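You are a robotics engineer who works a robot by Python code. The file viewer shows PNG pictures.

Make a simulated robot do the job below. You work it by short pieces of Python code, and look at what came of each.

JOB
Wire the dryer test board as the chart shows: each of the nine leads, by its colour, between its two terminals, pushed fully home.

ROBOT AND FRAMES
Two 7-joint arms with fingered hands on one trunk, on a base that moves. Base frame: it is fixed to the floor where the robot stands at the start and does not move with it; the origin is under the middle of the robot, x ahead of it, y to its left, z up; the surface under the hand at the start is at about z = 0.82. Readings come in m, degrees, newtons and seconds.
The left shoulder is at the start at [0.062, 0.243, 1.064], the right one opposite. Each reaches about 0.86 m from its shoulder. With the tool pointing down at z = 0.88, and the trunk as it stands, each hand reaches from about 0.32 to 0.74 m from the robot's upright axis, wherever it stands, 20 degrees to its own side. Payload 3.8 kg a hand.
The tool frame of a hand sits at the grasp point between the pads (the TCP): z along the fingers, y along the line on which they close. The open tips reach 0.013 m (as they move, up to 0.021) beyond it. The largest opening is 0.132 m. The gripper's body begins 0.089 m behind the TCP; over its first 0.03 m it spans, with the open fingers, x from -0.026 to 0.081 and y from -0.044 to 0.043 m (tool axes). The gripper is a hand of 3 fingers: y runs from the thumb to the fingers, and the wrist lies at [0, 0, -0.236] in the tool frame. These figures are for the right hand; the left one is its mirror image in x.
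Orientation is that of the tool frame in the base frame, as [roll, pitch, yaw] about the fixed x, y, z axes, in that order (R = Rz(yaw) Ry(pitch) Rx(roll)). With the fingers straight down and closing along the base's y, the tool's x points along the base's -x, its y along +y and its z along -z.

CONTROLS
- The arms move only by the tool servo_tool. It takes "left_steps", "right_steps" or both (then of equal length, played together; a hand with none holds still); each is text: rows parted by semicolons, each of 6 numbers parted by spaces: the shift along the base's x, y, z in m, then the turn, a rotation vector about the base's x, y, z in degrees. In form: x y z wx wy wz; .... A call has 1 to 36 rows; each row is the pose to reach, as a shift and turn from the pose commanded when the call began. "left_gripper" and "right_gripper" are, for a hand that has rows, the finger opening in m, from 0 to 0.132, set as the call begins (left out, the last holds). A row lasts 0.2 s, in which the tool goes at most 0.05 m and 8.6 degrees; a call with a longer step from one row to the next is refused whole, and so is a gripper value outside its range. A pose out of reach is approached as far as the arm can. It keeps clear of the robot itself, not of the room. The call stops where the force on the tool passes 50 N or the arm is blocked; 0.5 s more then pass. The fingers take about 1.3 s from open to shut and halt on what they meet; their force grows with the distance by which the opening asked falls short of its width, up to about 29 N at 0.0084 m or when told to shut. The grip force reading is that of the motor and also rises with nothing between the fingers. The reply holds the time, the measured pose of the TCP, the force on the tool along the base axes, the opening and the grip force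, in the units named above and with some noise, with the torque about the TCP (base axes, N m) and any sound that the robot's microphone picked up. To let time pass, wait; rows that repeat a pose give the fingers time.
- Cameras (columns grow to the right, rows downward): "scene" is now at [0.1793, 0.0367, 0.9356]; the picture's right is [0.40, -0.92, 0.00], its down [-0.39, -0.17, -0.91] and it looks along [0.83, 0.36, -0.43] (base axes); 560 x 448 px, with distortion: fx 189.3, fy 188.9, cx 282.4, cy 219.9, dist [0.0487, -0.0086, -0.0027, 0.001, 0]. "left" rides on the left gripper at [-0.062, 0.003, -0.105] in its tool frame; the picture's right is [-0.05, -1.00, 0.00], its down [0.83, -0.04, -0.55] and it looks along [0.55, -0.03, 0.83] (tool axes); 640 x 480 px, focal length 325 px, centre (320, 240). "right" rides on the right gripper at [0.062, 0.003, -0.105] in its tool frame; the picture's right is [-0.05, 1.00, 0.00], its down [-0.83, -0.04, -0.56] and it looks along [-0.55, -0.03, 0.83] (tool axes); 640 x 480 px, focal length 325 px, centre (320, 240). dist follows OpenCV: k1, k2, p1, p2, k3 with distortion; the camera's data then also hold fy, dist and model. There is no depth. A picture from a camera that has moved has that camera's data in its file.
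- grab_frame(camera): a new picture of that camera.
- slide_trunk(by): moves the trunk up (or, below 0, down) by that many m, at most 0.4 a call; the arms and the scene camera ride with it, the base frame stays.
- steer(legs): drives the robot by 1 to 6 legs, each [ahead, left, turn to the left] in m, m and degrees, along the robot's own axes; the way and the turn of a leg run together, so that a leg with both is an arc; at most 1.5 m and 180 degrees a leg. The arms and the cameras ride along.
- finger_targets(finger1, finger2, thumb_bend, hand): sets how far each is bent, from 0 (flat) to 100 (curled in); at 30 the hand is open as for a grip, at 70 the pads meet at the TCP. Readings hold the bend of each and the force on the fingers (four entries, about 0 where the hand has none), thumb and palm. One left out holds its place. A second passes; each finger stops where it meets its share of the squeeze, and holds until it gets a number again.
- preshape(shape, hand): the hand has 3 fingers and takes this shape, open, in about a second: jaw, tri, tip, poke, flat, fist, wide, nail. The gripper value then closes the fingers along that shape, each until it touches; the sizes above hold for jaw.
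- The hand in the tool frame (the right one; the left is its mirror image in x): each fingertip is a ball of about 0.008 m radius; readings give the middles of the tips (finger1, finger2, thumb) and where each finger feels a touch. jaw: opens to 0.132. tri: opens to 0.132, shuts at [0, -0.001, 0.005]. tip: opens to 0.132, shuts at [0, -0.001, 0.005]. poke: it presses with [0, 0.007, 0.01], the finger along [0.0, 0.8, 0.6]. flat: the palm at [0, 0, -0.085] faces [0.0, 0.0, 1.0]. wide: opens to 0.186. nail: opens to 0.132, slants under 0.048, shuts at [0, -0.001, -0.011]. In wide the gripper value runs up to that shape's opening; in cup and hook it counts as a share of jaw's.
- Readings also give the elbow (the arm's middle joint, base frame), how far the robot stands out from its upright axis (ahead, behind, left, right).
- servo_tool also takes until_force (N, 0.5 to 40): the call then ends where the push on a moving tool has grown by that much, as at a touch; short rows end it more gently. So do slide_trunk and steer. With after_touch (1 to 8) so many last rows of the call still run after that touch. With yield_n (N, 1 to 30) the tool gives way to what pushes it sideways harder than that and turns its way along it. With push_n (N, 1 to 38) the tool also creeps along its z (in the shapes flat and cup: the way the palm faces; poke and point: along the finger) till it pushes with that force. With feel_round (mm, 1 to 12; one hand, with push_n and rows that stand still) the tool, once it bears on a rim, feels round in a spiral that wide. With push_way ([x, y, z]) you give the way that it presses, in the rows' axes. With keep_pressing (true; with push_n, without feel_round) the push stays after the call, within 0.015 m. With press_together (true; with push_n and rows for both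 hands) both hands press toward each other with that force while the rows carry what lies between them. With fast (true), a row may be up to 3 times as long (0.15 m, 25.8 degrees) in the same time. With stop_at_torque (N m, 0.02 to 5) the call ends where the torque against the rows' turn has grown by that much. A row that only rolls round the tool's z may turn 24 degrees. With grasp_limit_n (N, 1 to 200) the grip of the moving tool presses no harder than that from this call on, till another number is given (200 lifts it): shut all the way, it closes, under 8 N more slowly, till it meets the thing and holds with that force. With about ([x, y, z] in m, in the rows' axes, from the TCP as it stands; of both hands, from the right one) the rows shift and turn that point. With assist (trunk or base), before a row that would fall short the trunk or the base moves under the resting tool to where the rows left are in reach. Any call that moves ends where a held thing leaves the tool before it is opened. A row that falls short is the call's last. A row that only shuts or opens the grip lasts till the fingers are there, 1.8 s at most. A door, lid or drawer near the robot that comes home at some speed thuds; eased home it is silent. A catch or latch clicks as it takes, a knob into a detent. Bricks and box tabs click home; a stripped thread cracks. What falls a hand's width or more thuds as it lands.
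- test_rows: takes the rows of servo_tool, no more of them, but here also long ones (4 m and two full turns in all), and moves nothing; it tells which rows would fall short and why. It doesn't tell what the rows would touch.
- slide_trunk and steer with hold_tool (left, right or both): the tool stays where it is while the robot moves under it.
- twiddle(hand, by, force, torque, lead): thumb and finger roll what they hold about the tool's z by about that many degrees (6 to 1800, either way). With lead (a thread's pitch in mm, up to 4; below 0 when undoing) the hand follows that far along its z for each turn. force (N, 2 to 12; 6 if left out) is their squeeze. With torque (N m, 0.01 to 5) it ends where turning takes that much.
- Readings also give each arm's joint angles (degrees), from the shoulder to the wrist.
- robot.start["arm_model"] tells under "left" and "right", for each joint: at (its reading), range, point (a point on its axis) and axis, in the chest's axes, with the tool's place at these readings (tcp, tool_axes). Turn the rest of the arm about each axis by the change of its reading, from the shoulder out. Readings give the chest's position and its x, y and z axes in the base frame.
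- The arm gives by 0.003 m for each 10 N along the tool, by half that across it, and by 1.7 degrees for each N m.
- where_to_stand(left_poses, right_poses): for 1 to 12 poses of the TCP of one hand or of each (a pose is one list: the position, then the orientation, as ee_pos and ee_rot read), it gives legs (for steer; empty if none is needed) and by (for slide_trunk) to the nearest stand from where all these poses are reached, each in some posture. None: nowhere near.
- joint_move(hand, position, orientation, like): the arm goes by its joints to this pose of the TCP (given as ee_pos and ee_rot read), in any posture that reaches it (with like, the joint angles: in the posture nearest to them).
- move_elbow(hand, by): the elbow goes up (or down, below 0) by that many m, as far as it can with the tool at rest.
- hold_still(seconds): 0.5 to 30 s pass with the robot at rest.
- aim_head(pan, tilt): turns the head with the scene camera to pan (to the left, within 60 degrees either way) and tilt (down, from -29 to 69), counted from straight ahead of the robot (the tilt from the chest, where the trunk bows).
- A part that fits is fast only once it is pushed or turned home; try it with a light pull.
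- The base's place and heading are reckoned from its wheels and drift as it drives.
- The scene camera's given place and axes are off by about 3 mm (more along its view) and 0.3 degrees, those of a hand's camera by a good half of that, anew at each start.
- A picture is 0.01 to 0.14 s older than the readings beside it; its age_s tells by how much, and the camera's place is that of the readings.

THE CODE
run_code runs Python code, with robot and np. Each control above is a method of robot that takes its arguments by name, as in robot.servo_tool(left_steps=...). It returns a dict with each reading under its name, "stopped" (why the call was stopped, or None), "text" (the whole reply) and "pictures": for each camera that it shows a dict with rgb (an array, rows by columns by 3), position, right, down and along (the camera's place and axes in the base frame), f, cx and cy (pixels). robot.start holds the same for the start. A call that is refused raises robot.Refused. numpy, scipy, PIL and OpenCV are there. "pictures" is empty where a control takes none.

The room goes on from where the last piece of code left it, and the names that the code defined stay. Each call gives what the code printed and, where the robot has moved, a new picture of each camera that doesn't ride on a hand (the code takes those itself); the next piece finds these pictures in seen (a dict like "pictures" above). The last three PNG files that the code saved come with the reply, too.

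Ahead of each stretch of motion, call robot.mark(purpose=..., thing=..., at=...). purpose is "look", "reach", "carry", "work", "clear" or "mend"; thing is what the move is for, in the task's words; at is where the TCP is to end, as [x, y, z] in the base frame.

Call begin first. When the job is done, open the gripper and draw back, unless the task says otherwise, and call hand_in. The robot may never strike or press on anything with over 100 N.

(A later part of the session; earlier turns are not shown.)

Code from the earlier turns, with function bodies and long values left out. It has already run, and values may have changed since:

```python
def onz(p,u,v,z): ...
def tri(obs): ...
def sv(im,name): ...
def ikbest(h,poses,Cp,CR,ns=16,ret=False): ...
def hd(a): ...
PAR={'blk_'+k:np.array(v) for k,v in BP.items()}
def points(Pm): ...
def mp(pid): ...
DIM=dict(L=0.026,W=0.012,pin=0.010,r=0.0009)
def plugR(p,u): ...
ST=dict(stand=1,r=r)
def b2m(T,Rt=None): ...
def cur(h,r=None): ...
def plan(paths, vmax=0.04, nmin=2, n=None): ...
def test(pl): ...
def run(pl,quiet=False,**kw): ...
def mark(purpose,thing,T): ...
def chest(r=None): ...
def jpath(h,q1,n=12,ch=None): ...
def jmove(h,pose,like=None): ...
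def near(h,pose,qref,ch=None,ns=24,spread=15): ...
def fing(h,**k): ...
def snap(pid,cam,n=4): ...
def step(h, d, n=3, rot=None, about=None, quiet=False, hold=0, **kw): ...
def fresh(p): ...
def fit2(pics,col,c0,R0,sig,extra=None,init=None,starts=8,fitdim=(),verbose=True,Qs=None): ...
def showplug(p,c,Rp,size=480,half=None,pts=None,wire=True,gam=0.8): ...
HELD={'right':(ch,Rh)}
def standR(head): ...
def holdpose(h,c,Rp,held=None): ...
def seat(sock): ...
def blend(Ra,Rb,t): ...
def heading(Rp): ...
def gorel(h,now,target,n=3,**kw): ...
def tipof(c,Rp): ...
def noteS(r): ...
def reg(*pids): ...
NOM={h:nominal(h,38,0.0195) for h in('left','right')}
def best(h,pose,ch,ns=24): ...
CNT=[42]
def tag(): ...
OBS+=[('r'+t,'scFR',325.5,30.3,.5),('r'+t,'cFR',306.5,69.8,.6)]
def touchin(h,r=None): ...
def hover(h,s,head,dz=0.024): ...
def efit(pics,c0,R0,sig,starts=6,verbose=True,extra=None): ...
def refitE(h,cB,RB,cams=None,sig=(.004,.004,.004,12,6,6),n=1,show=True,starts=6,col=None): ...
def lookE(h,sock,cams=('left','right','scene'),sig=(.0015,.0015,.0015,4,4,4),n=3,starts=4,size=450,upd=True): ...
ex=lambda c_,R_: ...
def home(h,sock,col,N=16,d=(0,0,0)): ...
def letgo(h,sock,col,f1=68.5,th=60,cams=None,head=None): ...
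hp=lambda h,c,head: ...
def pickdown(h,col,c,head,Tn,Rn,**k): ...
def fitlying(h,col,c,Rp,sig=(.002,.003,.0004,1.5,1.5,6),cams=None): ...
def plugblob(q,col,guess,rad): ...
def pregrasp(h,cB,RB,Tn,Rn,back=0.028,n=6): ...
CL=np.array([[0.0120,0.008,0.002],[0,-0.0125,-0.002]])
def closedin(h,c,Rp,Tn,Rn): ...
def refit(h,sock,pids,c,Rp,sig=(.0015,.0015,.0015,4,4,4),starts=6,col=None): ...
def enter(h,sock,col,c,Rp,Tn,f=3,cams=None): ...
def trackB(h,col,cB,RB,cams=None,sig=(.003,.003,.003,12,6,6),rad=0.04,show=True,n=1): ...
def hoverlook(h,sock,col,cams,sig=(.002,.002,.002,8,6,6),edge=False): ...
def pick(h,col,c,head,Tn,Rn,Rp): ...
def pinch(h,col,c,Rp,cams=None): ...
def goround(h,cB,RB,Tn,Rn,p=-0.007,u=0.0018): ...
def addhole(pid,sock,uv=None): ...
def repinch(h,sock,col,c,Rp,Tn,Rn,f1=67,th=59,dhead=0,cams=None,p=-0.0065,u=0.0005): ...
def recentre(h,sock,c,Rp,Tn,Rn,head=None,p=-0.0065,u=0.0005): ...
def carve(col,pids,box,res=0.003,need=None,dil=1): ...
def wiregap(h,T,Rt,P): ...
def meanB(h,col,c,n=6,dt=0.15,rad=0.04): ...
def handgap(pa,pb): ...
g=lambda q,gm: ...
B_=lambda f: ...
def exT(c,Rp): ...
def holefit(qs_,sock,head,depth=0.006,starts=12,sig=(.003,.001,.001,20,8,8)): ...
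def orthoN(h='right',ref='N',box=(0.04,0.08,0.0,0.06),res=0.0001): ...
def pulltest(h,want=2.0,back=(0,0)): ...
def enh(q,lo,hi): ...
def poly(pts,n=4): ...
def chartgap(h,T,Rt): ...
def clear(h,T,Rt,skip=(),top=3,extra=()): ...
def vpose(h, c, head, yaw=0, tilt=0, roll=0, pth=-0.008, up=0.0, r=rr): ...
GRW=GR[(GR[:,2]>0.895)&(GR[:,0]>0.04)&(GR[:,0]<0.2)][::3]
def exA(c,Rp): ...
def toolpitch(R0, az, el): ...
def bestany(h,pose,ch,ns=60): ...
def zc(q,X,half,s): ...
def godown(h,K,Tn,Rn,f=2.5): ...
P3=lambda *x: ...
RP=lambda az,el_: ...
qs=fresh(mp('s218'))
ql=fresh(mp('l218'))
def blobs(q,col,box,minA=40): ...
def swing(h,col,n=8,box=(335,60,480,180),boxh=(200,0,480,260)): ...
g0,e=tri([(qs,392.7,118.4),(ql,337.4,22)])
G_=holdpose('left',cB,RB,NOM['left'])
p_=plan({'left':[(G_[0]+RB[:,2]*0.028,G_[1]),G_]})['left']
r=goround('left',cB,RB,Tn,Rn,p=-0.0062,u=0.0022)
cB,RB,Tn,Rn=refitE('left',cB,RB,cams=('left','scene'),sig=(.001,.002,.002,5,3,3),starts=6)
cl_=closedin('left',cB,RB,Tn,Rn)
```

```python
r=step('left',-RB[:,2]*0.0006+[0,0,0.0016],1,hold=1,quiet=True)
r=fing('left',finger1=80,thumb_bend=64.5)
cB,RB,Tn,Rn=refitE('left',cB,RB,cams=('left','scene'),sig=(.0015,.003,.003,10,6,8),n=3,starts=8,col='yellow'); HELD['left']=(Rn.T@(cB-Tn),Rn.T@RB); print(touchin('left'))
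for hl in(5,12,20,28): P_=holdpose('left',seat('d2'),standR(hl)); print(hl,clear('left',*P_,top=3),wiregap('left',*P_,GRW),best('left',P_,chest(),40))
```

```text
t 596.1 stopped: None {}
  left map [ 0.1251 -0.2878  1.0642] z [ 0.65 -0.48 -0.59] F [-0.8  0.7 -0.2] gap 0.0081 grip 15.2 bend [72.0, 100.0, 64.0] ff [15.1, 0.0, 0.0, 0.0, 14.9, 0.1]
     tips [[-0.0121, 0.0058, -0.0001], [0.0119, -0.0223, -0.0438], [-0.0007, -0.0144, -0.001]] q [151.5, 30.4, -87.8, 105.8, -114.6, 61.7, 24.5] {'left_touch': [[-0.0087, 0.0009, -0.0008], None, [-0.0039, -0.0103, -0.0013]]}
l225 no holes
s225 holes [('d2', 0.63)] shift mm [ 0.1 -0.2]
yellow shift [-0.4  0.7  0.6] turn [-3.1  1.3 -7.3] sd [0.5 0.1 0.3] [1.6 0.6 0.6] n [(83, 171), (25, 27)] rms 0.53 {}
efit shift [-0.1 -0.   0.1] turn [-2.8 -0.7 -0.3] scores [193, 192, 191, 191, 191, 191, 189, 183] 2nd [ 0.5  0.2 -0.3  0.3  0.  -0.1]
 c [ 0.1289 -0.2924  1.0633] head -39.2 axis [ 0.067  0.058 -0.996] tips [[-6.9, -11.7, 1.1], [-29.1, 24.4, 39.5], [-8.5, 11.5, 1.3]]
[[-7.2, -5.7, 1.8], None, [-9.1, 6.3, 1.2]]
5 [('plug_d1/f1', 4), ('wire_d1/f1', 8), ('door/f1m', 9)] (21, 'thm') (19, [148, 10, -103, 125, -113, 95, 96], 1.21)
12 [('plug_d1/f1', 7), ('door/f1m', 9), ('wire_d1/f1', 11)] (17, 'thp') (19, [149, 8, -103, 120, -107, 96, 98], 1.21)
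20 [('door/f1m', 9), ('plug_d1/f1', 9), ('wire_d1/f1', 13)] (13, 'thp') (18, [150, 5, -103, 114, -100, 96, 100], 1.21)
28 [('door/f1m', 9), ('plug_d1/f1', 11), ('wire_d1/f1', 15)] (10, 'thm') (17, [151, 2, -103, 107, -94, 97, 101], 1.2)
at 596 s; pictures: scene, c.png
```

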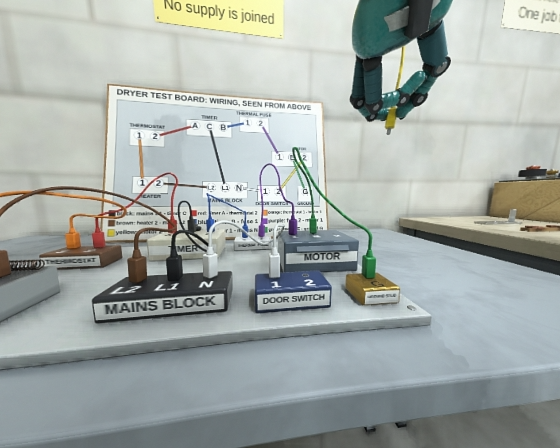

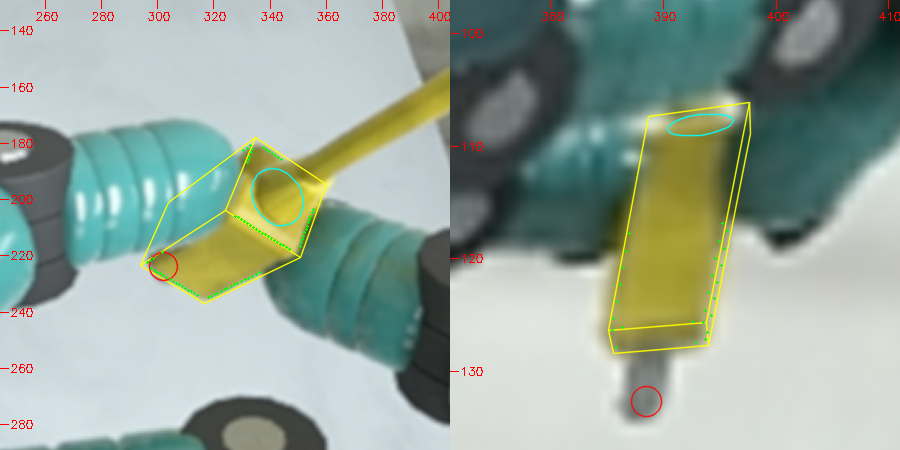

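```python
T0,R0=cur('right'); RP=lambda az,el_:toolpitch(R0,az,el_)
WL=[holdpose('left',[0.115,-0.235,1.12],standR(-48)),holdpose('left',[0.095,-0.205,1.21],standR(-58)),holdpose('left',[0.088,-0.225,1.29],standR(-62)),holdpose('left',[0.088,-0.255,1.318],standR(-62))]
WR=[(P3(0.10,-0.375,1.30),RP(68,-8)),(P3(0.108,-0.395,1.20),RP(72,-5)),(P3(0.112,-0.365,1.11),RP(76,-2)),(P3(0.112,-0.318,1.072),RP(78,0))]
pl=plan({'left':WL,'right':WR},vmax=0.024); tx=test(pl); print(len(pl['left']),tx)
print([round(float(np.linalg.norm(a[0]-b[0])),2) for a,b in zip(pl['left'],pl['right'])]); print([handgap(a,b) for a,b in zip(pl['left'],pl['right'])]); print(clear('right',*WR[-1]),bestany('right',WR[-1],chest()),bestany('left',WL[-1],chest()))
Q,ok,marg,el=ikbest('right',[WR[-1]],*chest(),ns=80,ret=True); m=ok&(Q[:,5]>0); print(el[m][np.argsort(el[m][:,2])][::8].round(2))
```

```text
16 every row is in reach
left fingertips at the last pose, as now bent (base frame): [[0.512, 0.011, 1.325], [0.461, 0.024, 1.347], [0.492, -0.001, 1.326]]
right fingertips at the last pose, as now bent (base frame): [[0.519, -0.051, 1.069], [0.552, -0.099, 1.069], [0.541, -0.06, 1.066]]
[0.29, 0.27, 0.25, 0.23, 0.21, 0.2, 0.19, 0.19, 0.19, 0.2, 0.21, 0.22, 0.24, 0.25, 0.25, 0.26]
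[170, 174, 174, 158, 148, 147, 148, 155, 166, 175, 185, 199, 215, 221, 224, 226]
[('bench/wrist', 109), ('table/cam', 177), ('motor/thm', 181)] (37, [-2, 105, 23, 106, 17, 58, 26], [-0.22, -0.63, 1.12]) (24, [146, 32, -40, 79, -90, 85, -30], [0.01, 0.14, 1.26])
[[-0.2  -0.61  0.94]
 [-0.22 -0.64  1.05]
 [-0.22 -0.63  1.12]
 [-0.22 -0.62  1.15]
 [-0.21 -0.62  1.16]
 [-0.21 -0.6   1.19]]
at 596 s; pictures: scene
```

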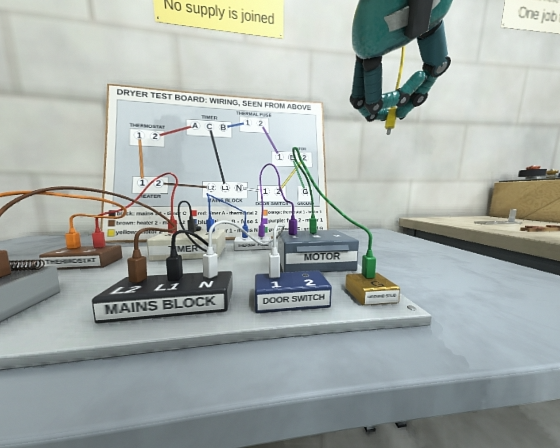

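```python
mark('carry','yellow lead',WL[-1][0]); r=run(pl); print(b2m(np.array(r['right_elbow'])),touchin('right'),touchin('left'))
t=tag()
for c_ in('left','right','scene'): snap(c_[0]+t,c_,2)
sv(np.hstack([np.asarray(mp('r'+t)['rgb']).astype(np.uint8),np.asarray(mp('l'+t)['rgb']).astype(np.uint8)]),'a.png')
```

```text
t 599.8 stopped: None {"left joints allow a turn about the tool's z of": [140.0, -210.0], "right joints allow a turn about the tool's z of": [150.0, -190.0]}
  >> left joints allow a turn about the tool's z of: [140.0, -210.0]
  >> right joints allow a turn about the tool's z of: [150.0, -190.0]
  left map [ 0.0858 -0.2524  1.3195] z [ 0.37 -0.71 -0.6 ] F [ 0.1  0.7 -0.4] gap 0.0081 grip 15.8 bend [72.0, 100.0, 64.0] ff [15.7, 0.0, 0.0, 0.1, 15.6, 0.1]
     tips [[-0.0123, 0.0067, -0.0007], [0.0119, -0.0223, -0.0438], [-0.0002, -0.0135, -0.0008]] q [158.5, 41.2, -64.7, 78.7, -70.7, 68.3, -32.6] {'left_touch': [[-0.0084, 0.0025, -0.0006], None, [-0.0037, -0.0094, -0.0014]]}
  right map [ 0.1115 -0.3174  1.0727] z [ 0.21  0.98 -0.  ] F [-0.4 -0.4  0.4] gap 0.0089 grip 9.8 bend [71.0, 100.0, 63.0] ff [9.8, 0.1, 0.0, 0.0, 9.8, 0.1]
     tips [[0.0121, 0.0091, 0.0021], [-0.0121, -0.0214, -0.0427], [0.0002, -0.0109, -0.0051]] q [107.7, 113.2, -92.0, 111.4, 21.1, 59.4, 20.2] {'right_touch': [[0.0095, 0.0037, 0.0011], None, [0.0046, -0.0068, -0.0011]]}
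   off target mm [ 0.  -2.3  0.3] deg 0.26
   off target mm [-0.5  0.6  0.7] deg 0.32
[-0.21879351 -0.61961705  1.1522    ] [[-3.4, -6.0, 3.6], None, [-1.4, 5.6, 3.7]] [[-6.1, -6.9, 2.3], None, [-8.6, 5.6, 1.7]]
at 600 s; pictures: scene, a.png
```

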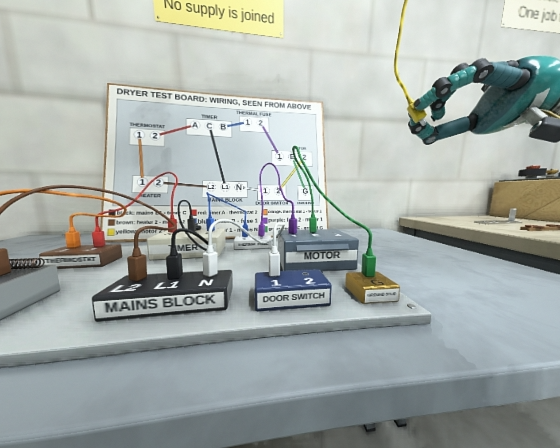

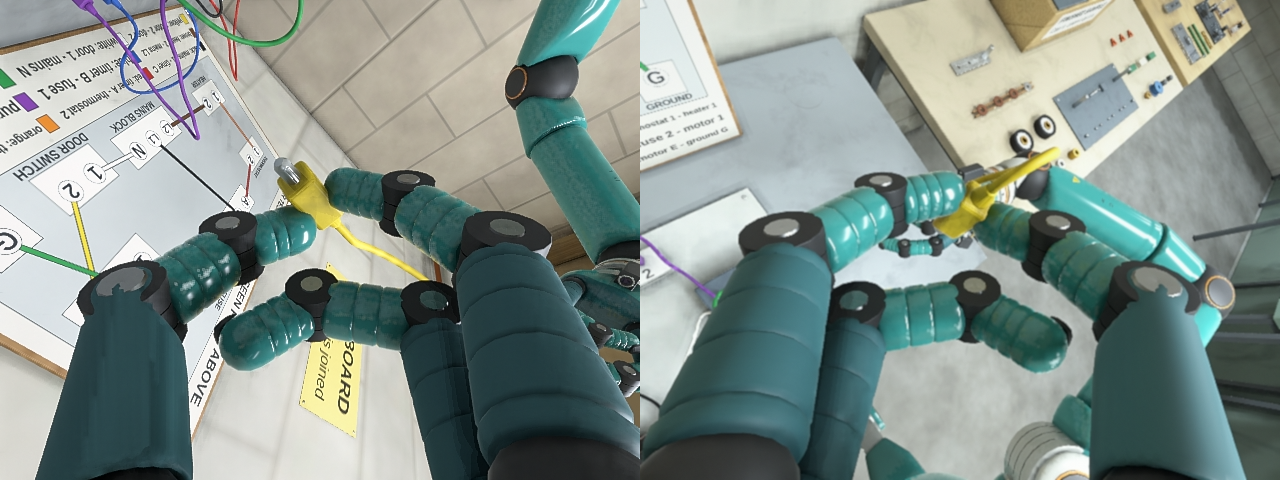

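```python
Ax=np.array([0.11,-0.297,1.053]); waitR=hp('right',Ax-hd(90)*0.09,90)
mark('reach','hanging plug of the yellow lead',hp('right',Ax,90)[0])
r=fing('right',finger1=65,thumb_bend=58)
T0,R0=cur('right'); r=run(plan({'right':[(T0+np.array([-0.003,-0.075,-0.005]),R0)]},vmax=0.03),quiet=True); print(r['stopped'],noteS(r))
o=near('right',waitR,[105,98,-67,105,-35,65,-115]); print(o)
o2=near('right',waitR,[105,105,-85,108,-30,60,-30],spread=40); print(o2)
Xp,Rx,pts=jpath('right',o[1]); print(Xp.round(3)[::2]); AW=np.array([[0.11,-0.297,z] for z in np.arange(1.03,1.3,0.01)]); print([wiregap('right',T_,R_,AW)[0] for T_,R_ in zip(Xp,Rx)],[clear('right',T_,R_,top=1)[0] for T_,R_ in zip(Xp,Rx)][::3],pts[:,3].round(2)[::4])
```

```text
t 600.8 stopped: None {}
  right map [ 0.1114 -0.3173  1.0729] z [ 0.21  0.98 -0.01] F [0.1 1.  0.5] gap 0.0269 grip 0.1 bend [65.0, 100.0, 58.0] ff [0.1, 0.0, 0.0, 0.0, 0.0, 0.1]
     tips [[0.0125, 0.0171, 0.0048], [-0.0121, -0.0214, -0.0427], [0.0001, -0.0232, -0.0001]] q [107.7, 113.4, -92.0, 111.5, 21.1, 59.2, 20.2] {}
None []
(33, array([ 104.8,  113.6,  -69.2,   99.7,  -23.4,   74.5, -136.6]), array([-0.218, -0.617,  1.162]))
None
[[ 0.109 -0.391  1.068]
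 [ 0.102 -0.382  1.065]
 [ 0.098 -0.377  1.061]
 [ 0.097 -0.376  1.057]
 [ 0.1   -0.38   1.054]
 [ 0.106 -0.387  1.053]]
[83, 79, 77, 75, 73, 70, 69, 69, 70, 73, 77, 82] [('bench/wrist', 100), ('bench/cam', 106), ('bench/cam', 157), ('bench/palm', 180)] [[-0.23 -0.62  1.15]
 [-0.22 -0.62  1.16]
 [-0.22 -0.62  1.16]]
at 602 s; pictures: scene
```

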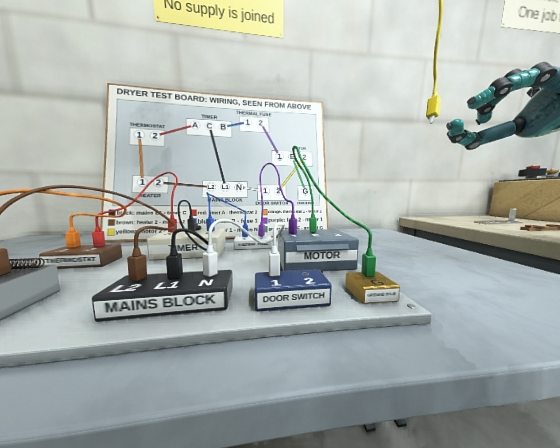

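```python
t=tag(); snap('r'+t,'right',1); snap('s'+t,'scene',1); qr,qs=reg('r'+t,'s'+t)
out=[]
for i in range(8):
    pb=robot.grab_frame(camera='scene')['pictures']['scene']; pa=robot.grab_frame(camera='right')['pictures']['right']; a,b=blobs(pb,'yellow',(370,70,470,150)),blobs(pa,'yellow',(100,0,480,200),500)
    if a and b: X_,e=tri([(qs,*a[0][0]),(qr,*max(b,key=lambda x:x[1])[0])]); print(X_.round(3),e[0])
sv(np.hstack([np.asarray(pa['rgb']).astype(np.uint8)[:448],np.asarray(pb['rgb']).astype(np.uint8)]),'a.png')
```

```text
r227 no holes
s227 holes [('d2', 0.55)] shift mm [ 0.5 -0.2]
[ 0.089 -0.309  1.065] [ 1.41 -2.56]
[ 0.089 -0.309  1.065] [ 1.41 -2.56]
[ 0.089 -0.309  1.065] [ 1.4  -2.54]
[ 0.089 -0.309  1.065] [ 1.41 -2.56]
[ 0.089 -0.309  1.065] [ 1.4  -2.54]
[ 0.089 -0.309  1.065] [ 1.39 -2.53]
[ 0.089 -0.309  1.065] [ 1.4  -2.54]
[ 0.089 -0.309  1.065] [ 1.41 -2.56]
at 605 s; pictures: a.png
```

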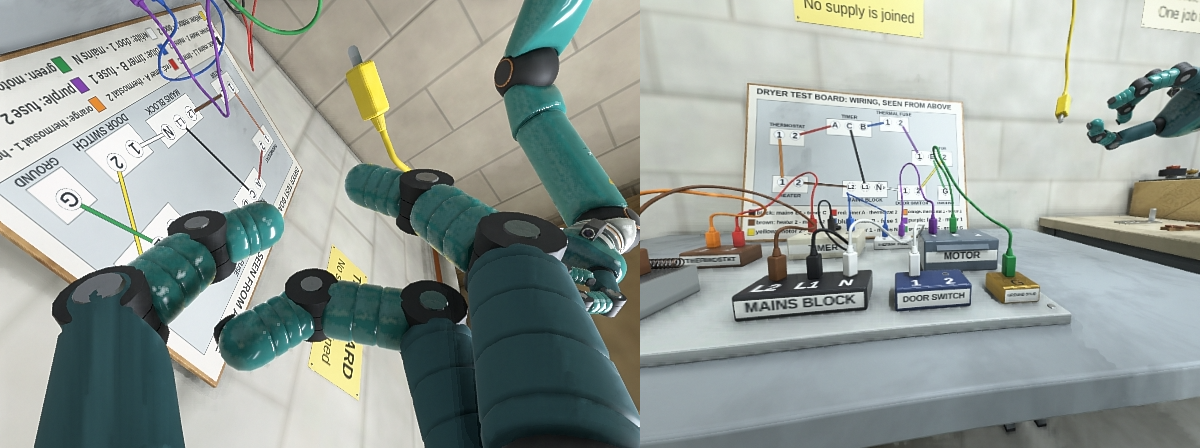

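```python
t=tag(); snap('r'+t,'right',2); snap('s'+t,'scene',2); qr,qs=reg('r'+t,'s'+t)
cA,RA=fit2([qr,qs],'yellow',np.array([0.089,-0.309,1.064]),standR(85),(.004,.004,.004,25,10,10),starts=12); cA,RA=efit([qr,qs],cA,RA,(.002,.002,.002,15,4,4),starts=10); print(cA,heading(RA),RA[:,0].round(3))
sv(np.hstack([showplug(qr,cA,RA,450),showplug(qs,cA,RA,450)]),'c.png')
for hr in(60,75,90,105,120): print(hr,bestany('right',hp('right',cA,hr),chest(),40))
```

```text
r228 no holes
s228 holes [('d2', 0.57)] shift mm [ 0.4 -0.1]
yellow shift [ 3.1 -1.8 -4.8] turn [-35.8  19.3  -9.5] sd [0.1 0.1 0.2] [3.4 1.4 0.9] n [(157, 235), (52, 97)] rms 0.42 {}
efit shift [ 0.   0.  -0.1] turn [ 1.3 -0.6 -1.3] scores [332, 332, 332, 332, 332, 332, 332, 331, 331, 331] 2nd [ 0.  0. -0. -0. -0. -0.]
[ 0.08759478 -0.30390871  1.06088242] 119.2668505795719 [-0.244  0.258 -0.935]
60 None
75 None
90 (33, [38, 99, 14, 111, -38, 71, -111], [-0.19, -0.63, 1.1])
105 (27, [64, 88, -6, 102, -40, 87, -118], [-0.13, -0.61, 1.07])
120 (18, [84, 87, -29, 93, -34, 96, -132], [-0.1, -0.59, 1.09])
at 605 s; pictures: c.png
```

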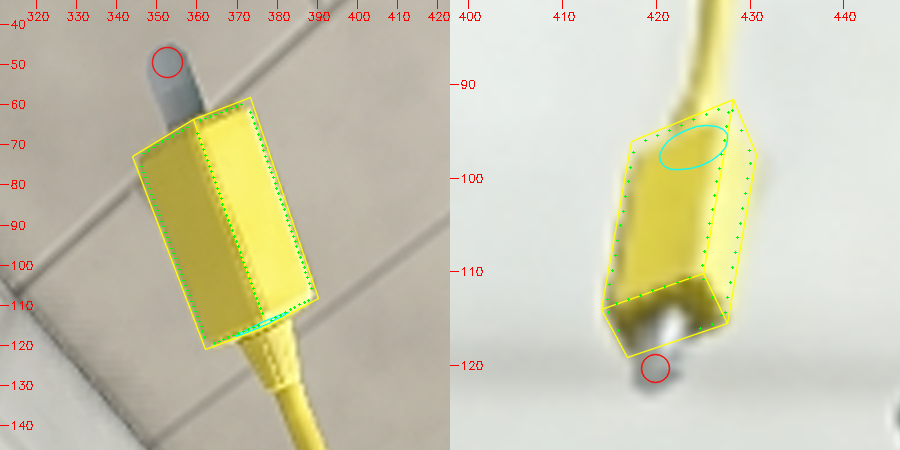

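```python
RW=blend(RA,standR(112),0.3); G_=holdpose('right',cA,RA,NOM['right']); print(bestany('right',G_,chest(),60))
Gw=holdpose('right',cA,RW,NOM['right']); waitR=(Gw[0]+RW[:,2]*0.08,Gw[1]); o=near('right',waitR,[100,105,-65,92,-10,80,-140],ns=60); print(waitR[0],o)
Xp,Rx,pts=jpath('right',o[1]); AW=np.array([[0.09,-0.307,z] for z in np.arange(1.03,1.3,0.01)]); print([wiregap('right',T_,R_,AW)[0] for T_,R_ in zip(Xp,Rx)],[clear('right',T_,R_,top=1)[0] for T_,R_ in zip(Xp,Rx)][::2],pts[:,3].round(2)[::4],pts[-1].round(2))
ql=fresh(mp('l213')); print('bench corner',onz(ql,488,163,0.92), onz(ql,488,163,0.88))
```

```text
(21, [88, 90, -50, 88, -12, 94, -142], [-0.1, -0.6, 1.1])
[ 0.12580605 -0.37699548  1.04139005] (10, array([  93.5,   88.5,  -56.6,   72. ,  -18.5,  104.4, -148.5]), array([-0.095, -0.589,  1.102]))
[72, 67, 64, 62, 60, 59, 57, 56, 56, 59, 63, 68] [('bench/wrist', 100), ('bench/cam', 105), ('bench/cam', 123), ('bench/wrist', 149), ('bench/wrist', 159), ('bench/lamp', 161)] [[-0.23 -0.62  1.15]
 [-0.17 -0.61  1.14]
 [-0.13 -0.6   1.12]] [[-0.29 -0.25  1.05]
 [-0.26 -0.31  1.06]
 [-0.22 -0.4   1.07]
 [-0.1  -0.59  1.1 ]
 [ 0.   -0.61  1.12]
 [ 0.2  -0.58  1.14]
 [ 0.18 -0.53  1.12]]
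bench corner [-0.02491287 -0.51885918  0.92      ] [-0.03557759 -0.57555308  0.88      ]
at 605 s; pictures: none, as the robot has not moved
```

```python
q26=fresh(mp('l226')); print('box base corner',onz(q26,386,50,0.865).round(3),onz(q26,480,3,0.865).round(3),onz(q26,377,5,0.865).round(3))
RW=blend(RA,standR(112),0.12); Gw=holdpose('right',cA,RW,NOM['right']); waitR=(Gw[0]+RW[:,2]*0.07,Gw[1]); o=near('right',waitR,[100,100,-62,82,-10,92,-142],ns=60); print(waitR[0],o)
Xp,Rx,pts=jpath('right',o[1]); gaps=[wiregap('right',T_,R_,AW)[0] for T_,R_ in zip(Xp,Rx)]; print(gaps,pts[-1].round(2))
if min(gaps)>40 and onz(q26,386,50,0.865)[1]<-0.66:
    r=jmove('right',waitR,like=o[1]); print(b2m(np.array(r['right_elbow'])))
    cB,RB,Tn,Rn=trackB('right','yellow',cA,RA,sig=(.003,.003,.003,15,8,8),rad=0.04,n=2)
    cB,RB,Tn,Rn=refitE('right',cB,RB,cams=('right','scene'),sig=(.001,.002,.002,8,3,3),starts=6)
```

```text
box base corner [ 0.316 -1.012  0.865] [ 0.34  -1.618  0.865] [ 0.436 -1.083  0.865]
[ 0.12217738 -0.36652325  1.03919161] (10, array([  92. ,   87.2,  -56.4,   72.4,  -15.8,  104.5, -148.1]), array([-0.091, -0.587,  1.095]))
[72, 67, 63, 59, 57, 55, 52, 50, 50, 51, 54, 58] [[-0.29 -0.25  1.05]
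 [-0.26 -0.31  1.06]
 [-0.22 -0.4   1.07]
 [-0.09 -0.59  1.09]
 [ 0.01 -0.6   1.1 ]
 [ 0.21 -0.57  1.12]
 [ 0.19 -0.52  1.1 ]]
t 609.3 stopped: None {}
  right map [ 0.1221 -0.3656  1.0382] z [-0.35  0.87 -0.35] F [-0.2 -0.5 -0.4] gap 0.0263 grip 0.1 bend [65.0, 100.0, 58.0] ff [0.0, 0.0, 0.0, 0.0, 0.0, 0.0]
     tips [[0.0116, 0.0161, 0.0046], [-0.0121, -0.0214, -0.0427], [0.0001, -0.0232, -0.0001]] q [89.2, 86.5, -51.9, 72.5, -17.0, 104.6, -146.7] {}
[-0.08844864 -0.58699216  1.0876    ]
r229 holes [('d2', 0.86), ('m2', 0.81)] shift mm [ 0.8 -0.7]
s229 holes [('d2', 0.56)] shift mm [ 0.3 -0.1]
 blob [ 0.0857 -0.3007  1.0593] [array([-0.1 , -0.15]), array([0.01, 0.06])]
yellow shift [-0.3  0.1  0.5] turn [0.8 0.  0.1] sd [0.6 0.1 0.7] [0.9 1.3 0.3] n [(138, 221), (50, 97)] rms 0.46 {}
 c [ 0.0862 -0.3011  1.0594] head 118.4 axis [-0.243  0.259 -0.935] tips [[-6.9, 20.2, 73.3], [-31.2, -31.0, 104.7], [-13.3, -19.8, 65.7]] closed [[-11.2, 13.1, 71.6], [-11.3, -11.0, 71.8]]
r230 holes [('d2', 0.86), ('m2', 0.81)] shift mm [ 0.8 -0.7]
s230 holes [('d2', 0.57)] shift mm [ 0.3 -0.1]
efit shift [-0.7  0.1  0.5] turn [ 0.3  1.8 -0.8] scores [221, 221, 221, 209, 208, 208] 2nd [ 0.   0.   0.1 -0.2 -0.1  0.1]
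 c [ 0.0866 -0.3017  1.0599] head 117.9 axis [-0.27   0.278 -0.922] tips [[-8.7, 20.4, 72.4], [-33.3, -31.0, 103.3], [-14.3, -19.7, 64.9]]
at 609 s; pictures: scene, c.png
```

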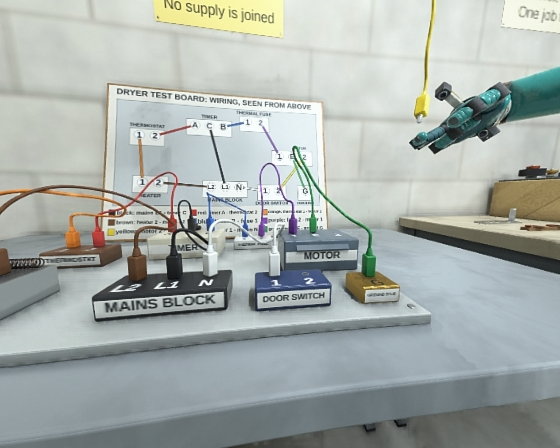

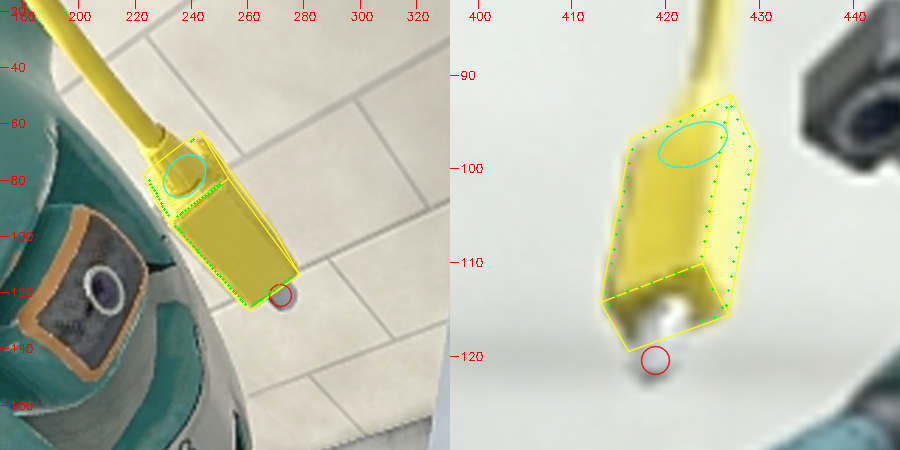

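```python
cB=np.array([0.0863,-0.3012,1.0594]); RB=blend(RB,RA,0.5)
Rt=holdpose('right',cB,RB,NOM['right'])[1]; T=cB+RB@np.array([-0.0068,0,0.0022])-Rt@CL.mean(0); mark('reach','hanging plug of the yellow lead',T)
r=gorel('right',(Tn,Rn),(T,Rt),8,quiet=True,hold=1); print(r['stopped'],noteS(r))
cB,RB,Tn,Rn=trackB('right','yellow',cB,RB,sig=(.0015,.003,.003,6,3,3),rad=0,n=2)
cB,RB,Tn,Rn=refitE('right',cB,RB,cams=('right','scene'),sig=(.001,.002,.002,5,3,3),starts=6); cl_=closedin('right',cB,RB,Tn,Rn); print(cl_.tolist())
```

```text
move mm [-33.   58.1  19.7] turn [2.3 2.5 0.6]
None []
r231 no holes
s231 no holes
yellow shift [-3.   0.5  3.1] turn [ 0.7  0.8 -0.6] sd [0.9 0.2 0.5] [1.  0.9 0.4] n [(108, 195), (42, 87)] rms 0.46 {}
 c [ 0.0888 -0.3043  1.061 ] head 117.8 axis [-0.272  0.273 -0.923] tips [[0.0, 17.9, 1.4], [-24.1, -32.5, 34.3], [-6.9, -22.1, -5.3]] closed [[-4.4, 10.8, -0.1], [-4.7, -13.3, 0.6]]
r232 no holes
s232 no holes
efit shift [-0.4  0.6  0.3] turn [ 0.3 -0.1  0.7] scores [268, 265, 261, 252, 225, 223] 2nd [-0.8  0.1  0.4  0.1  0.1  0. ]
 c [ 0.0895 -0.3043  1.0612] head 117.5 axis [-0.26   0.278 -0.925] tips [[0.6, 17.4, 1.1], [-24.0, -32.6, 34.3], [-6.9, -22.7, -5.4]]
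[[-3.9, 10.3, -0.4], [-4.5, -13.8, 0.4]]
at 611 s; pictures: scene, c.png
```

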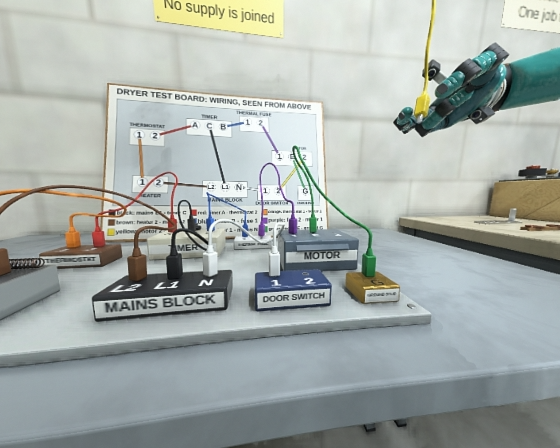

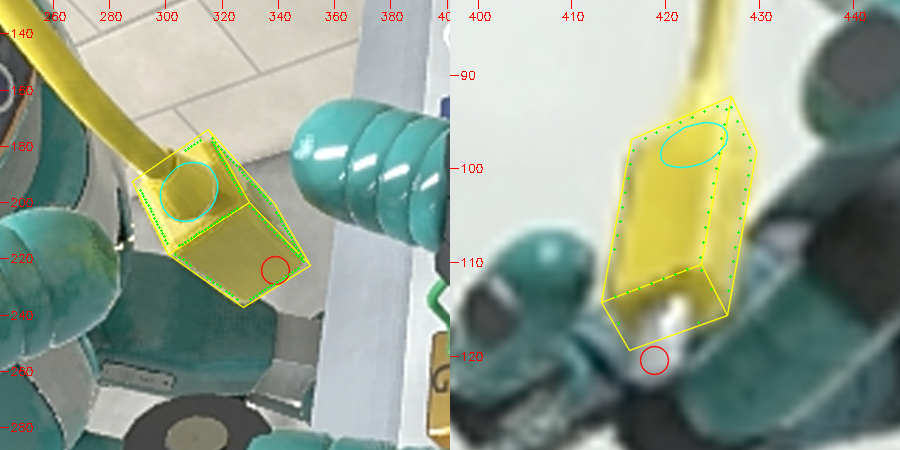

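```python
r=step('right',RB@np.array([-0.0016,0.0016,0.0017]),2,hold=1,quiet=True)
cB,RB,Tn,Rn=refitE('right',cB,RB,cams=('right','scene'),sig=(.001,.002,.002,5,3,3),starts=6); cl_=closedin('right',cB,RB,Tn,Rn); print(cl_.tolist())
if 1.0<cl_[:,2].mean()<3.2 and abs(cl_[:,1].mean())<1.6:
    r=fing('right',finger1=80,thumb_bend=64.5)
    cB,RB,Tn,Rn=refitE('right',cB,RB,cams=('right','scene'),sig=(.0015,.003,.003,10,6,8),n=3,starts=8,col='yellow'); HELD['right']=(Rn.T@(cB-Tn),Rn.T@RB); print(touchin('right'))
    for hr in(60,75,90,105): P_=holdpose('right',seat('m2'),standR(hr)); print(hr,clear('right',*P_,top=3),wiregap('right',*P_,GRW),bestany('right',P_,chest(),40))
```

```text
r233 no holes
s233 no holes
efit shift [ 0.4 -0.7  0.4] turn [-2.2 -0.6 -0.2] scores [280, 277, 277, 277, 276, 275] 2nd [-1.7  0.2  0.9 -0.3  0.   0. ]
 c [ 0.089  -0.3049  1.0608] head 119.9 axis [-0.258  0.267 -0.929] tips [[-2.2, 19.2, 4.7], [-26.4, -32.1, 36.1], [-9.6, -20.6, -3.3]]
[[-6.7, 12.2, 3.0], [-7.2, -11.9, 2.8]]
t 613.2 stopped: None {}
  right map [ 0.0916 -0.3113  1.0602] z [-0.38  0.87 -0.3 ] F [-0.2 -0.4 -0.1] gap 0.0081 grip 17.3 bend [72.0, 100.0, 65.0] ff [17.6, 0.0, 0.1, 0.0, 17.5, 0.0]
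     tips [[0.0115, 0.0058, 0.0013], [-0.0121, -0.0214, -0.0427], [-0.0002, -0.0133, -0.0008]] q [87.5, 89.2, -49.2, 86.9, -12.1, 94.6, -140.6] {'right_touch': [[0.0087, 0.0016, 0.0008], None, [0.0029, -0.0077, -0.001]]}
r234 holes [('m2', 0.69)] shift mm [ 1.6 -2.4]
s234 no holes
yellow shift [ 1.1  0.1 -1.6] turn [-2.2  0.9  1.6] sd [1.5 0.3 0.8] [1.9 1.3 0.8] n [(59, 139), (34, 84)] rms 0.81 {}
efit shift [ 0.5  0.2 -0.1] turn [ 0.9 -0.8  1.8] scores [198, 198, 197, 196, 195, 195, 177, 155] 2nd [ 0.1  0.  -0.1  0.   0.1  0. ]
 c [ 0.0881 -0.3029  1.0599] head 121.3 axis [-0.208  0.3   -0.931] tips [[-8.8, 9.6, 2.7], [-30.2, -32.0, 35.1], [-9.3, -12.8, 1.1]]
[[-8.8, 4.5, 2.5], None, [-9.4, -6.6, 2.3]]
60 [('motor/f1', 13), ('plug_mE/th', 17), ('wire_mE/th', 21)] (18, 'th') (11, [47, 68, -8, 132, -108, 62, -52], [-0.14, -0.59, 0.94])
75 [('motor/f1', 13), ('plug_mE/th', 21), ('wire_mE/th', 25)] (22, 'th') (21, [50, 71, -10, 122, -87, 59, -78], [-0.13, -0.59, 0.95])
90 [('motor/f1m', 13), ('plug_mE/th', 24), ('wire_mE/th', 28)] (25, 'th') (32, [57, 71, -17, 111, -71, 65, -100], [-0.11, -0.58, 0.97])
105 [('motor/f1m', 13), ('plug_mE/f1', 22), ('wire_mE/f1', 26)] (24, 'f1') (43, [73, 75, -36, 100, -53, 69, -123], [-0.08, -0.58, 1.01])
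at 613 s; pictures: scene, c.png
```

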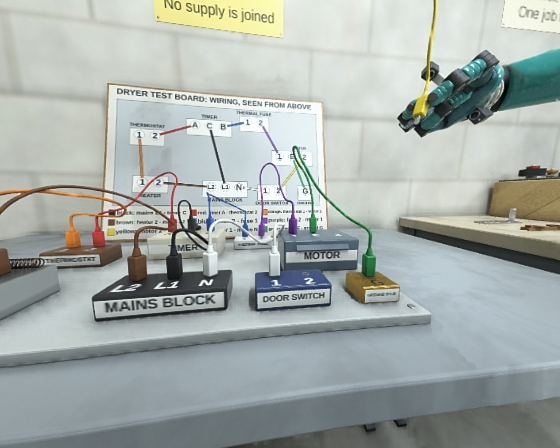

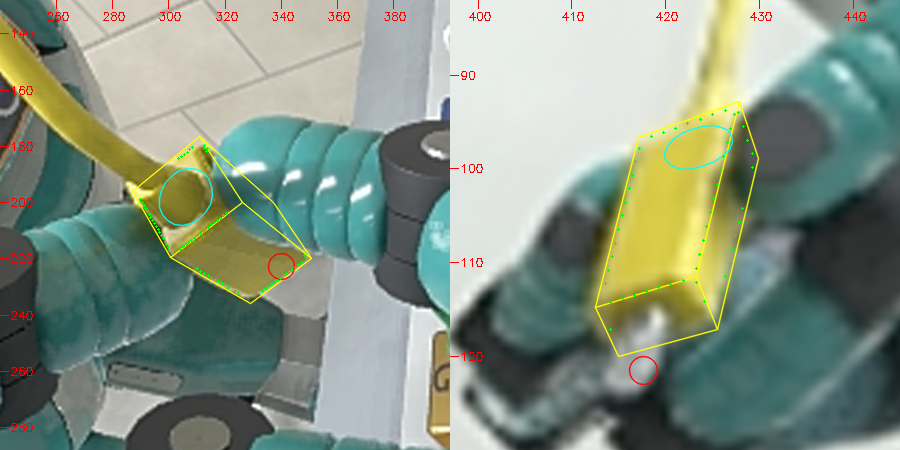

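```python
PR=hover('right','m2',95,0.016); PL=holdpose('left',[0.045,-0.205,1.075],standR(-25))
WR=[holdpose('right',[0.13,-0.275,0.995],standR(105)),(PR[0]+[0.0,-0.012,0.03],PR[1]),PR]
pl=plan({'right':WR,'left':[holdpose('left',[0.06,-0.215,1.2],standR(-45)),PL]},vmax=0.026); tx=test(pl); print(len(pl['left']),tx); print([clear('right',*p,top=1)[0] for p in pl['right']][-5:]); print([round(float(np.linalg.norm(a[0]-b[0])),2) for a,b in zip(pl['left'],pl['right'])]); print([handgap(a,b) for a,b in zip(pl['left'],pl['right'])])
wg=[min(wiregap('left',*a,GRW)[0],wiregap('right',*b,GRW)[0]) for a,b in zip(pl['left'],pl['right'])]; print(wg)
if tx.startswith('every') and min(wg)>12 and min(handgap(a,b) for a,b in zip(pl['left'],pl['right']))>50:
    mark('carry','yellow lead to motor 2',PR[0]); r=run(pl); print(b2m(np.array(r['right_elbow'])))
    c,Rp,Tn,Rn=hoverlook('right','m2','yellow',('right','scene','left')); t=str(CNT[0])
    sv(np.hstack([np.asarray(mp('r'+t)['rgb']).astype(np.uint8),np.asarray(mp('l'+t)['rgb']).astype(np.uint8)]),'a.png')
```

```text
13 every row is in reach
left fingertips at the last pose, as now bent (base frame): [[0.457, 0.063, 1.082], [0.409, 0.042, 1.104], [0.449, 0.041, 1.083]]
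right fingertips at the last pose, as now bent (base frame): [[0.577, 0.047, 0.93], [0.541, 0.007, 0.951], [0.554, 0.044, 0.93]]
[('wire_mE/f1', 67), ('wire_mE/f1', 51), ('wire_mE/f1', 37), ('wire_mE/f1', 30), ('wire_mE/f1', 28)]
[0.26, 0.25, 0.25, 0.24, 0.23, 0.23, 0.22, 0.21, 0.21, 0.2, 0.2, 0.19, 0.19]
[200, 192, 183, 175, 169, 164, 160, 147, 136, 125, 118, 114, 112]
[153, 150, 143, 132, 118, 104, 90, 73, 58, 43, 34, 30, 28]
t 616.3 stopped: None {"left joints allow a turn about the tool's z of": [220.0, -140.0], "right joints allow a turn about the tool's z of": [330.0, -60.0]}
  >> left joints allow a turn about the tool's z of: [220.0, -140.0]
  >> right joints allow a turn about the tool's z of: [330.0, -60.0]
  right map [ 0.1536 -0.2252  0.9238] z [ 0.07  0.78 -0.62] F [-0.5  0.1 -0.3] gap 0.0077 grip 18.7 bend [71.0, 100.0, 66.0] ff [18.7, 0.0, 0.1, 0.0, 18.7, 0.1]
     tips [[0.012, 0.0077, 0.0022], [-0.0121, -0.0214, -0.0427], [-0.0002, -0.0112, -0.0019]] q [87.3, 87.9, -57.4, 109.0, -44.6, 51.5, -119.0] {'right_touch': [[0.0095, 0.0044, 0.0014], None, [0.0036, -0.0062, -0.0006]]}
  left map [ 0.0419 -0.2013  1.0768] z [ 0.72 -0.35 -0.6 ] F [0.6 0.3 0.8] gap 0.0081 grip 16.6 bend [72.0, 100.0, 64.0] ff [16.1, 0.1, 0.0, 0.0, 16.0, 0.1]
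     tips [[-0.0123, 0.0067, -0.0007], [0.0119, -0.0223, -0.0438], [-0.0002, -0.0135, -0.0008]] q [152.0, 35.8, -75.1, 126.6, -108.9, 85.8, 47.3] {'left_touch': [[-0.0092, 0.0022, 0.0], None, [-0.0023, -0.0093, -0.0014]]}
   off target mm [-0.5  2.5 -1.7] deg 0.25
   off target mm [1.6 1.1 0.6] deg 0.17
[-0.09731449 -0.59086471  1.0838    ]
r235 holes [('d2', 0.74), ('m2', 0.67)] shift mm [ 0.8 -1.6]
s235 no holes
l235 holes [('m2', 0.89)] shift mm [ 0.5 -1.8]
  prior [-0.8  4.1 15.3] [ 0.002  0.003 -1.   ]
yellow shift [1.5 1.3 2.1] turn [ 1.8 -1.  -3.6] sd [0.3 0.1 0.1] [1.6 0.6 0.9] n [(61, 197), (28, 35), (39, 112)] rms 0.72 {}
  colour fit [-0.7  1.7 13.8] [-0.059 -0.02  -0.998]
efit shift [0.2 0.2 0.3] turn [ 0.3  0.4 -3.2] scores [197, 196, 194, 194] 2nd [ 0.4  0.1  0.1 -0.5  0.6  0.2]
  edge fit [-1.7  1.4 13.7] [-0.115 -0.016 -0.993]
  use [-1.2  1.6 13.8] [-0.087 -0.018 -0.996] head 93 [[-10.1, 5.1, 0.7], None, [-10.1, -7.2, 0.5]]
at 616 s; pictures: scene, f.png, a.png
```

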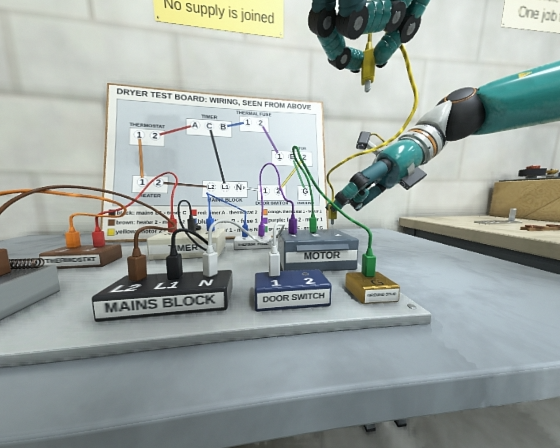

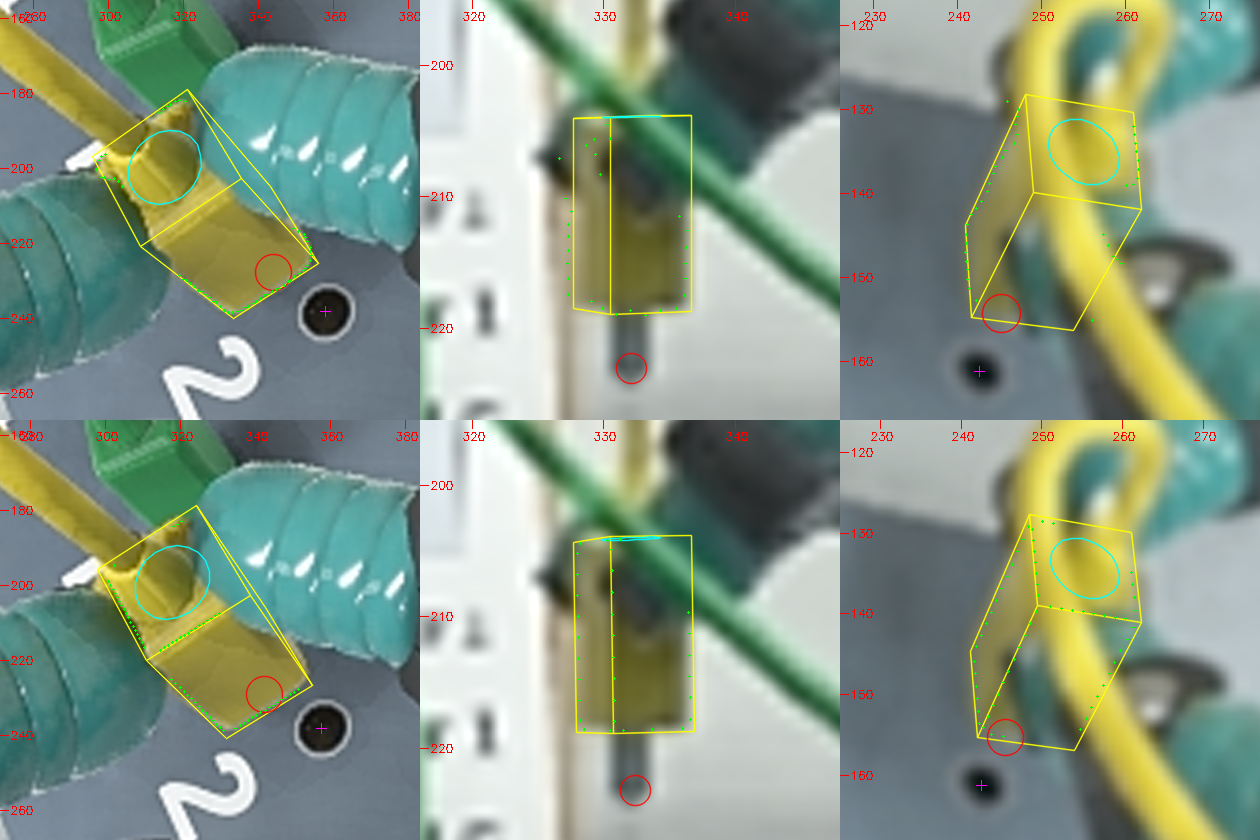

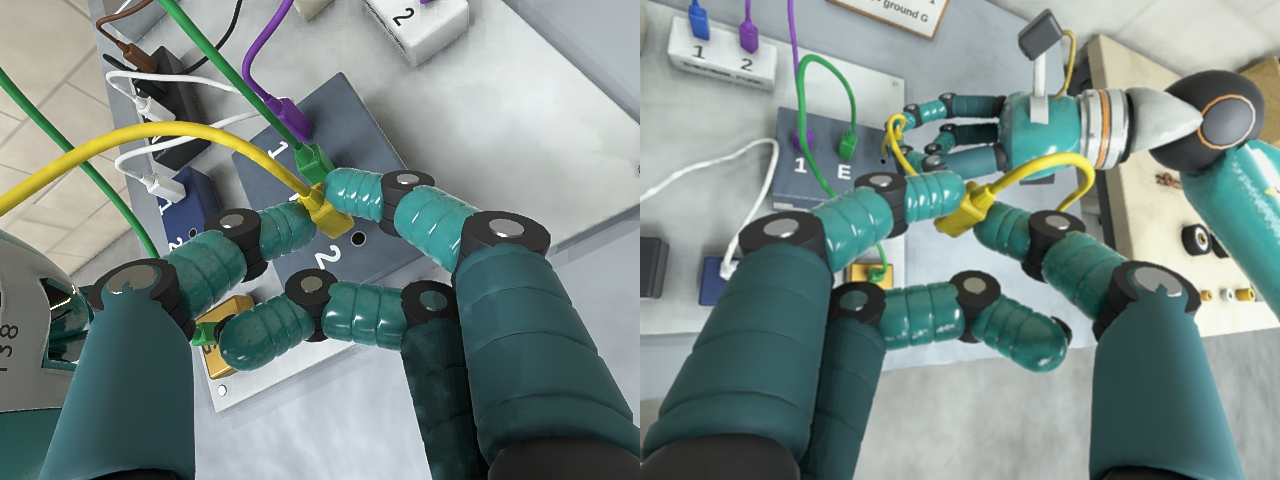

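```python
Rp2=plugR([-0.068,-0.019,-1],Rp[:,2]); c=tipof(c,Rp)+[0.0003,0,0]-Rp2[:,0]*(DIM['L']/2+DIM['pin']); Rp=Rp2; HELD['right']=(Rn.T@(c-Tn),Rn.T@Rp)
c,Rp,Tn,Rn=enter('right','m2','yellow',c,Rp,Tn,cams=('right','scene','left')); print(noteS(ST['r'])[1:])
X=points(PAR)['m2']; tch=np.array([ST['r']['right_touch'][k] for k in(0,2)]); print('touch - hole',((tch@Rn.T+Tn-X)*1e3).round(1).tolist())
```

```text
align mm [  0.9  -1.6 -10.8] tilt [ 1.1 -3.9  0. ]
went down 6.4 stopped in row 7 (ri [ 0.1 -0.  -0.3] [18.6, 0.0, 0.0, 0.1, 18.8, 0.0] [[0.012, 0.0077, 0.0022], [-0.0121, -0.0214, -0.0427], [-0.0002, -0.0112, -0.0019]]
r236 holes [('d2', 0.75)] shift mm [ 0.3 -0.5]
s236 no holes
l236 holes [('m2', 0.61)] shift mm [ 3.4 -2.8]
efit shift [-0.2  0.2  0.6] turn [-0.2  3.4 -3.7] scores [178, 175, 174, 173] 2nd [ 0.8 -0.1 -0.4 -0.2 -0.1 -0. ]
  tip-hole mm [-0.7 -1.  -2.3] prior [ 0.6 -1.7 -2.7] axis [-0.071  0.055 -0.996] head 93.3
[[-10.4, 4.8, 0.8], None, [-10.0, -6.8, 1.7]] [('motor/th', 14), ('plug_mE/f1', 23), ('wire_mE/f1', 28)]
[]
touch - hole [[5.6, -2.2, 30.4], [-5.9, -3.7, 30.2]]
at 619 s; pictures: scene, f.png
```

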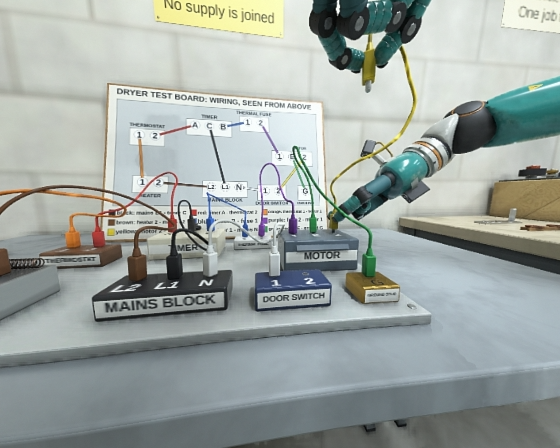

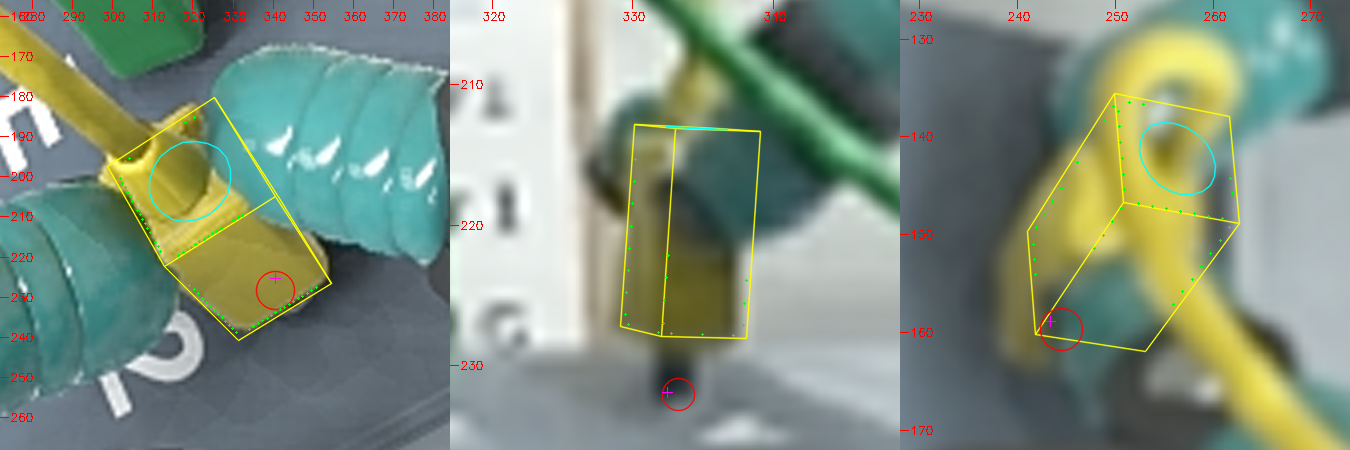

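```python
OBS[:]=[o for o in OBS if o[0]!='l236']
ok=home('right','m2','yellow',N=17,d=(0,0.001,0))
if ok:
    mark('work','light pull on yellow plug in motor 2',cur('right')[0]+[0,0,0.006]); ok=pulltest('right'); print(ok)
    if ok: c,Rp=letgo('right','m2','yellow',f1=66,th=60,cams=('right','scene'))
else:
    c,Rp,Tn,Rn=lookE('right','m2',cams=('right','scene'),sig=(.002,.002,.002,5,5,5),starts=10,n=2); print(touchin('right'),clear('right',Tn,Rn))
    tch=np.array([ST['r']['right_touch'][k] for k in(0,2)]); print('touch - hole',((tch@Rn.T+Tn-X)*1e3).round(1).tolist())
```

```text
push 17 down 7.7 z [ 0.1534 -0.2268  0.8994] F [-0.8 -0.8 13. ] [21.0, 0.0, 0.0, 0.0, 21.6, 0.1] [0.012, 0.0077, 0.0022] [-0.0002, -0.0112, -0.0019] None ['heard: snap']
[[-10.1, 4.4, 1.4], None, [-9.4, -6.8, 0.8]]
pull [[-0.8, -0.8, 13.0], (np.float64(10.4), [0.1, 0.3, 1.0], []), (np.float64(2.6), [0.9, -0.3, -0.1], []), (np.float64(1.8), [0.3, -0.1, -3.4], [])] rose 3.7
True
t 626.2 stopped: None {}
  right map [ 0.1514 -0.2269  0.9049] z [ 0.11  0.8  -0.6 ] F [ 0.5 -0.8 -0.1] gap 0.021 grip 0.1 bend [66.0, 100.0, 61.0] ff [0.0, 0.0, 0.0, 0.0, 0.1, 0.0]
     tips [[0.0118, 0.0146, 0.0052], [-0.0121, -0.0214, -0.0427], [0.0005, -0.0182, -0.0019]] q [82.1, 88.8, -56.0, 111.3, -45.1, 46.2, -124.2] {}
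r237 holes [('d2', 0.76)] shift mm [ 0.4 -1.4]
s237 no holes
efit shift [ 1.   0.2 -0.3] turn [-0.4 -0.3  3.8] scores [265, 265, 265, 265, 265, 253, 251, 251] 2nd [-0.6  0.1  0.3 -0.1  0.1 -0. ]
tip-hole [  1.7   0.2 -11. ] head 93 [[-10.7, 15.5, 1.9], [-36.7, -33.1, 35.4], [-19.8, -18.6, -1.2]]
at 626 s; pictures: scene, c.png
```

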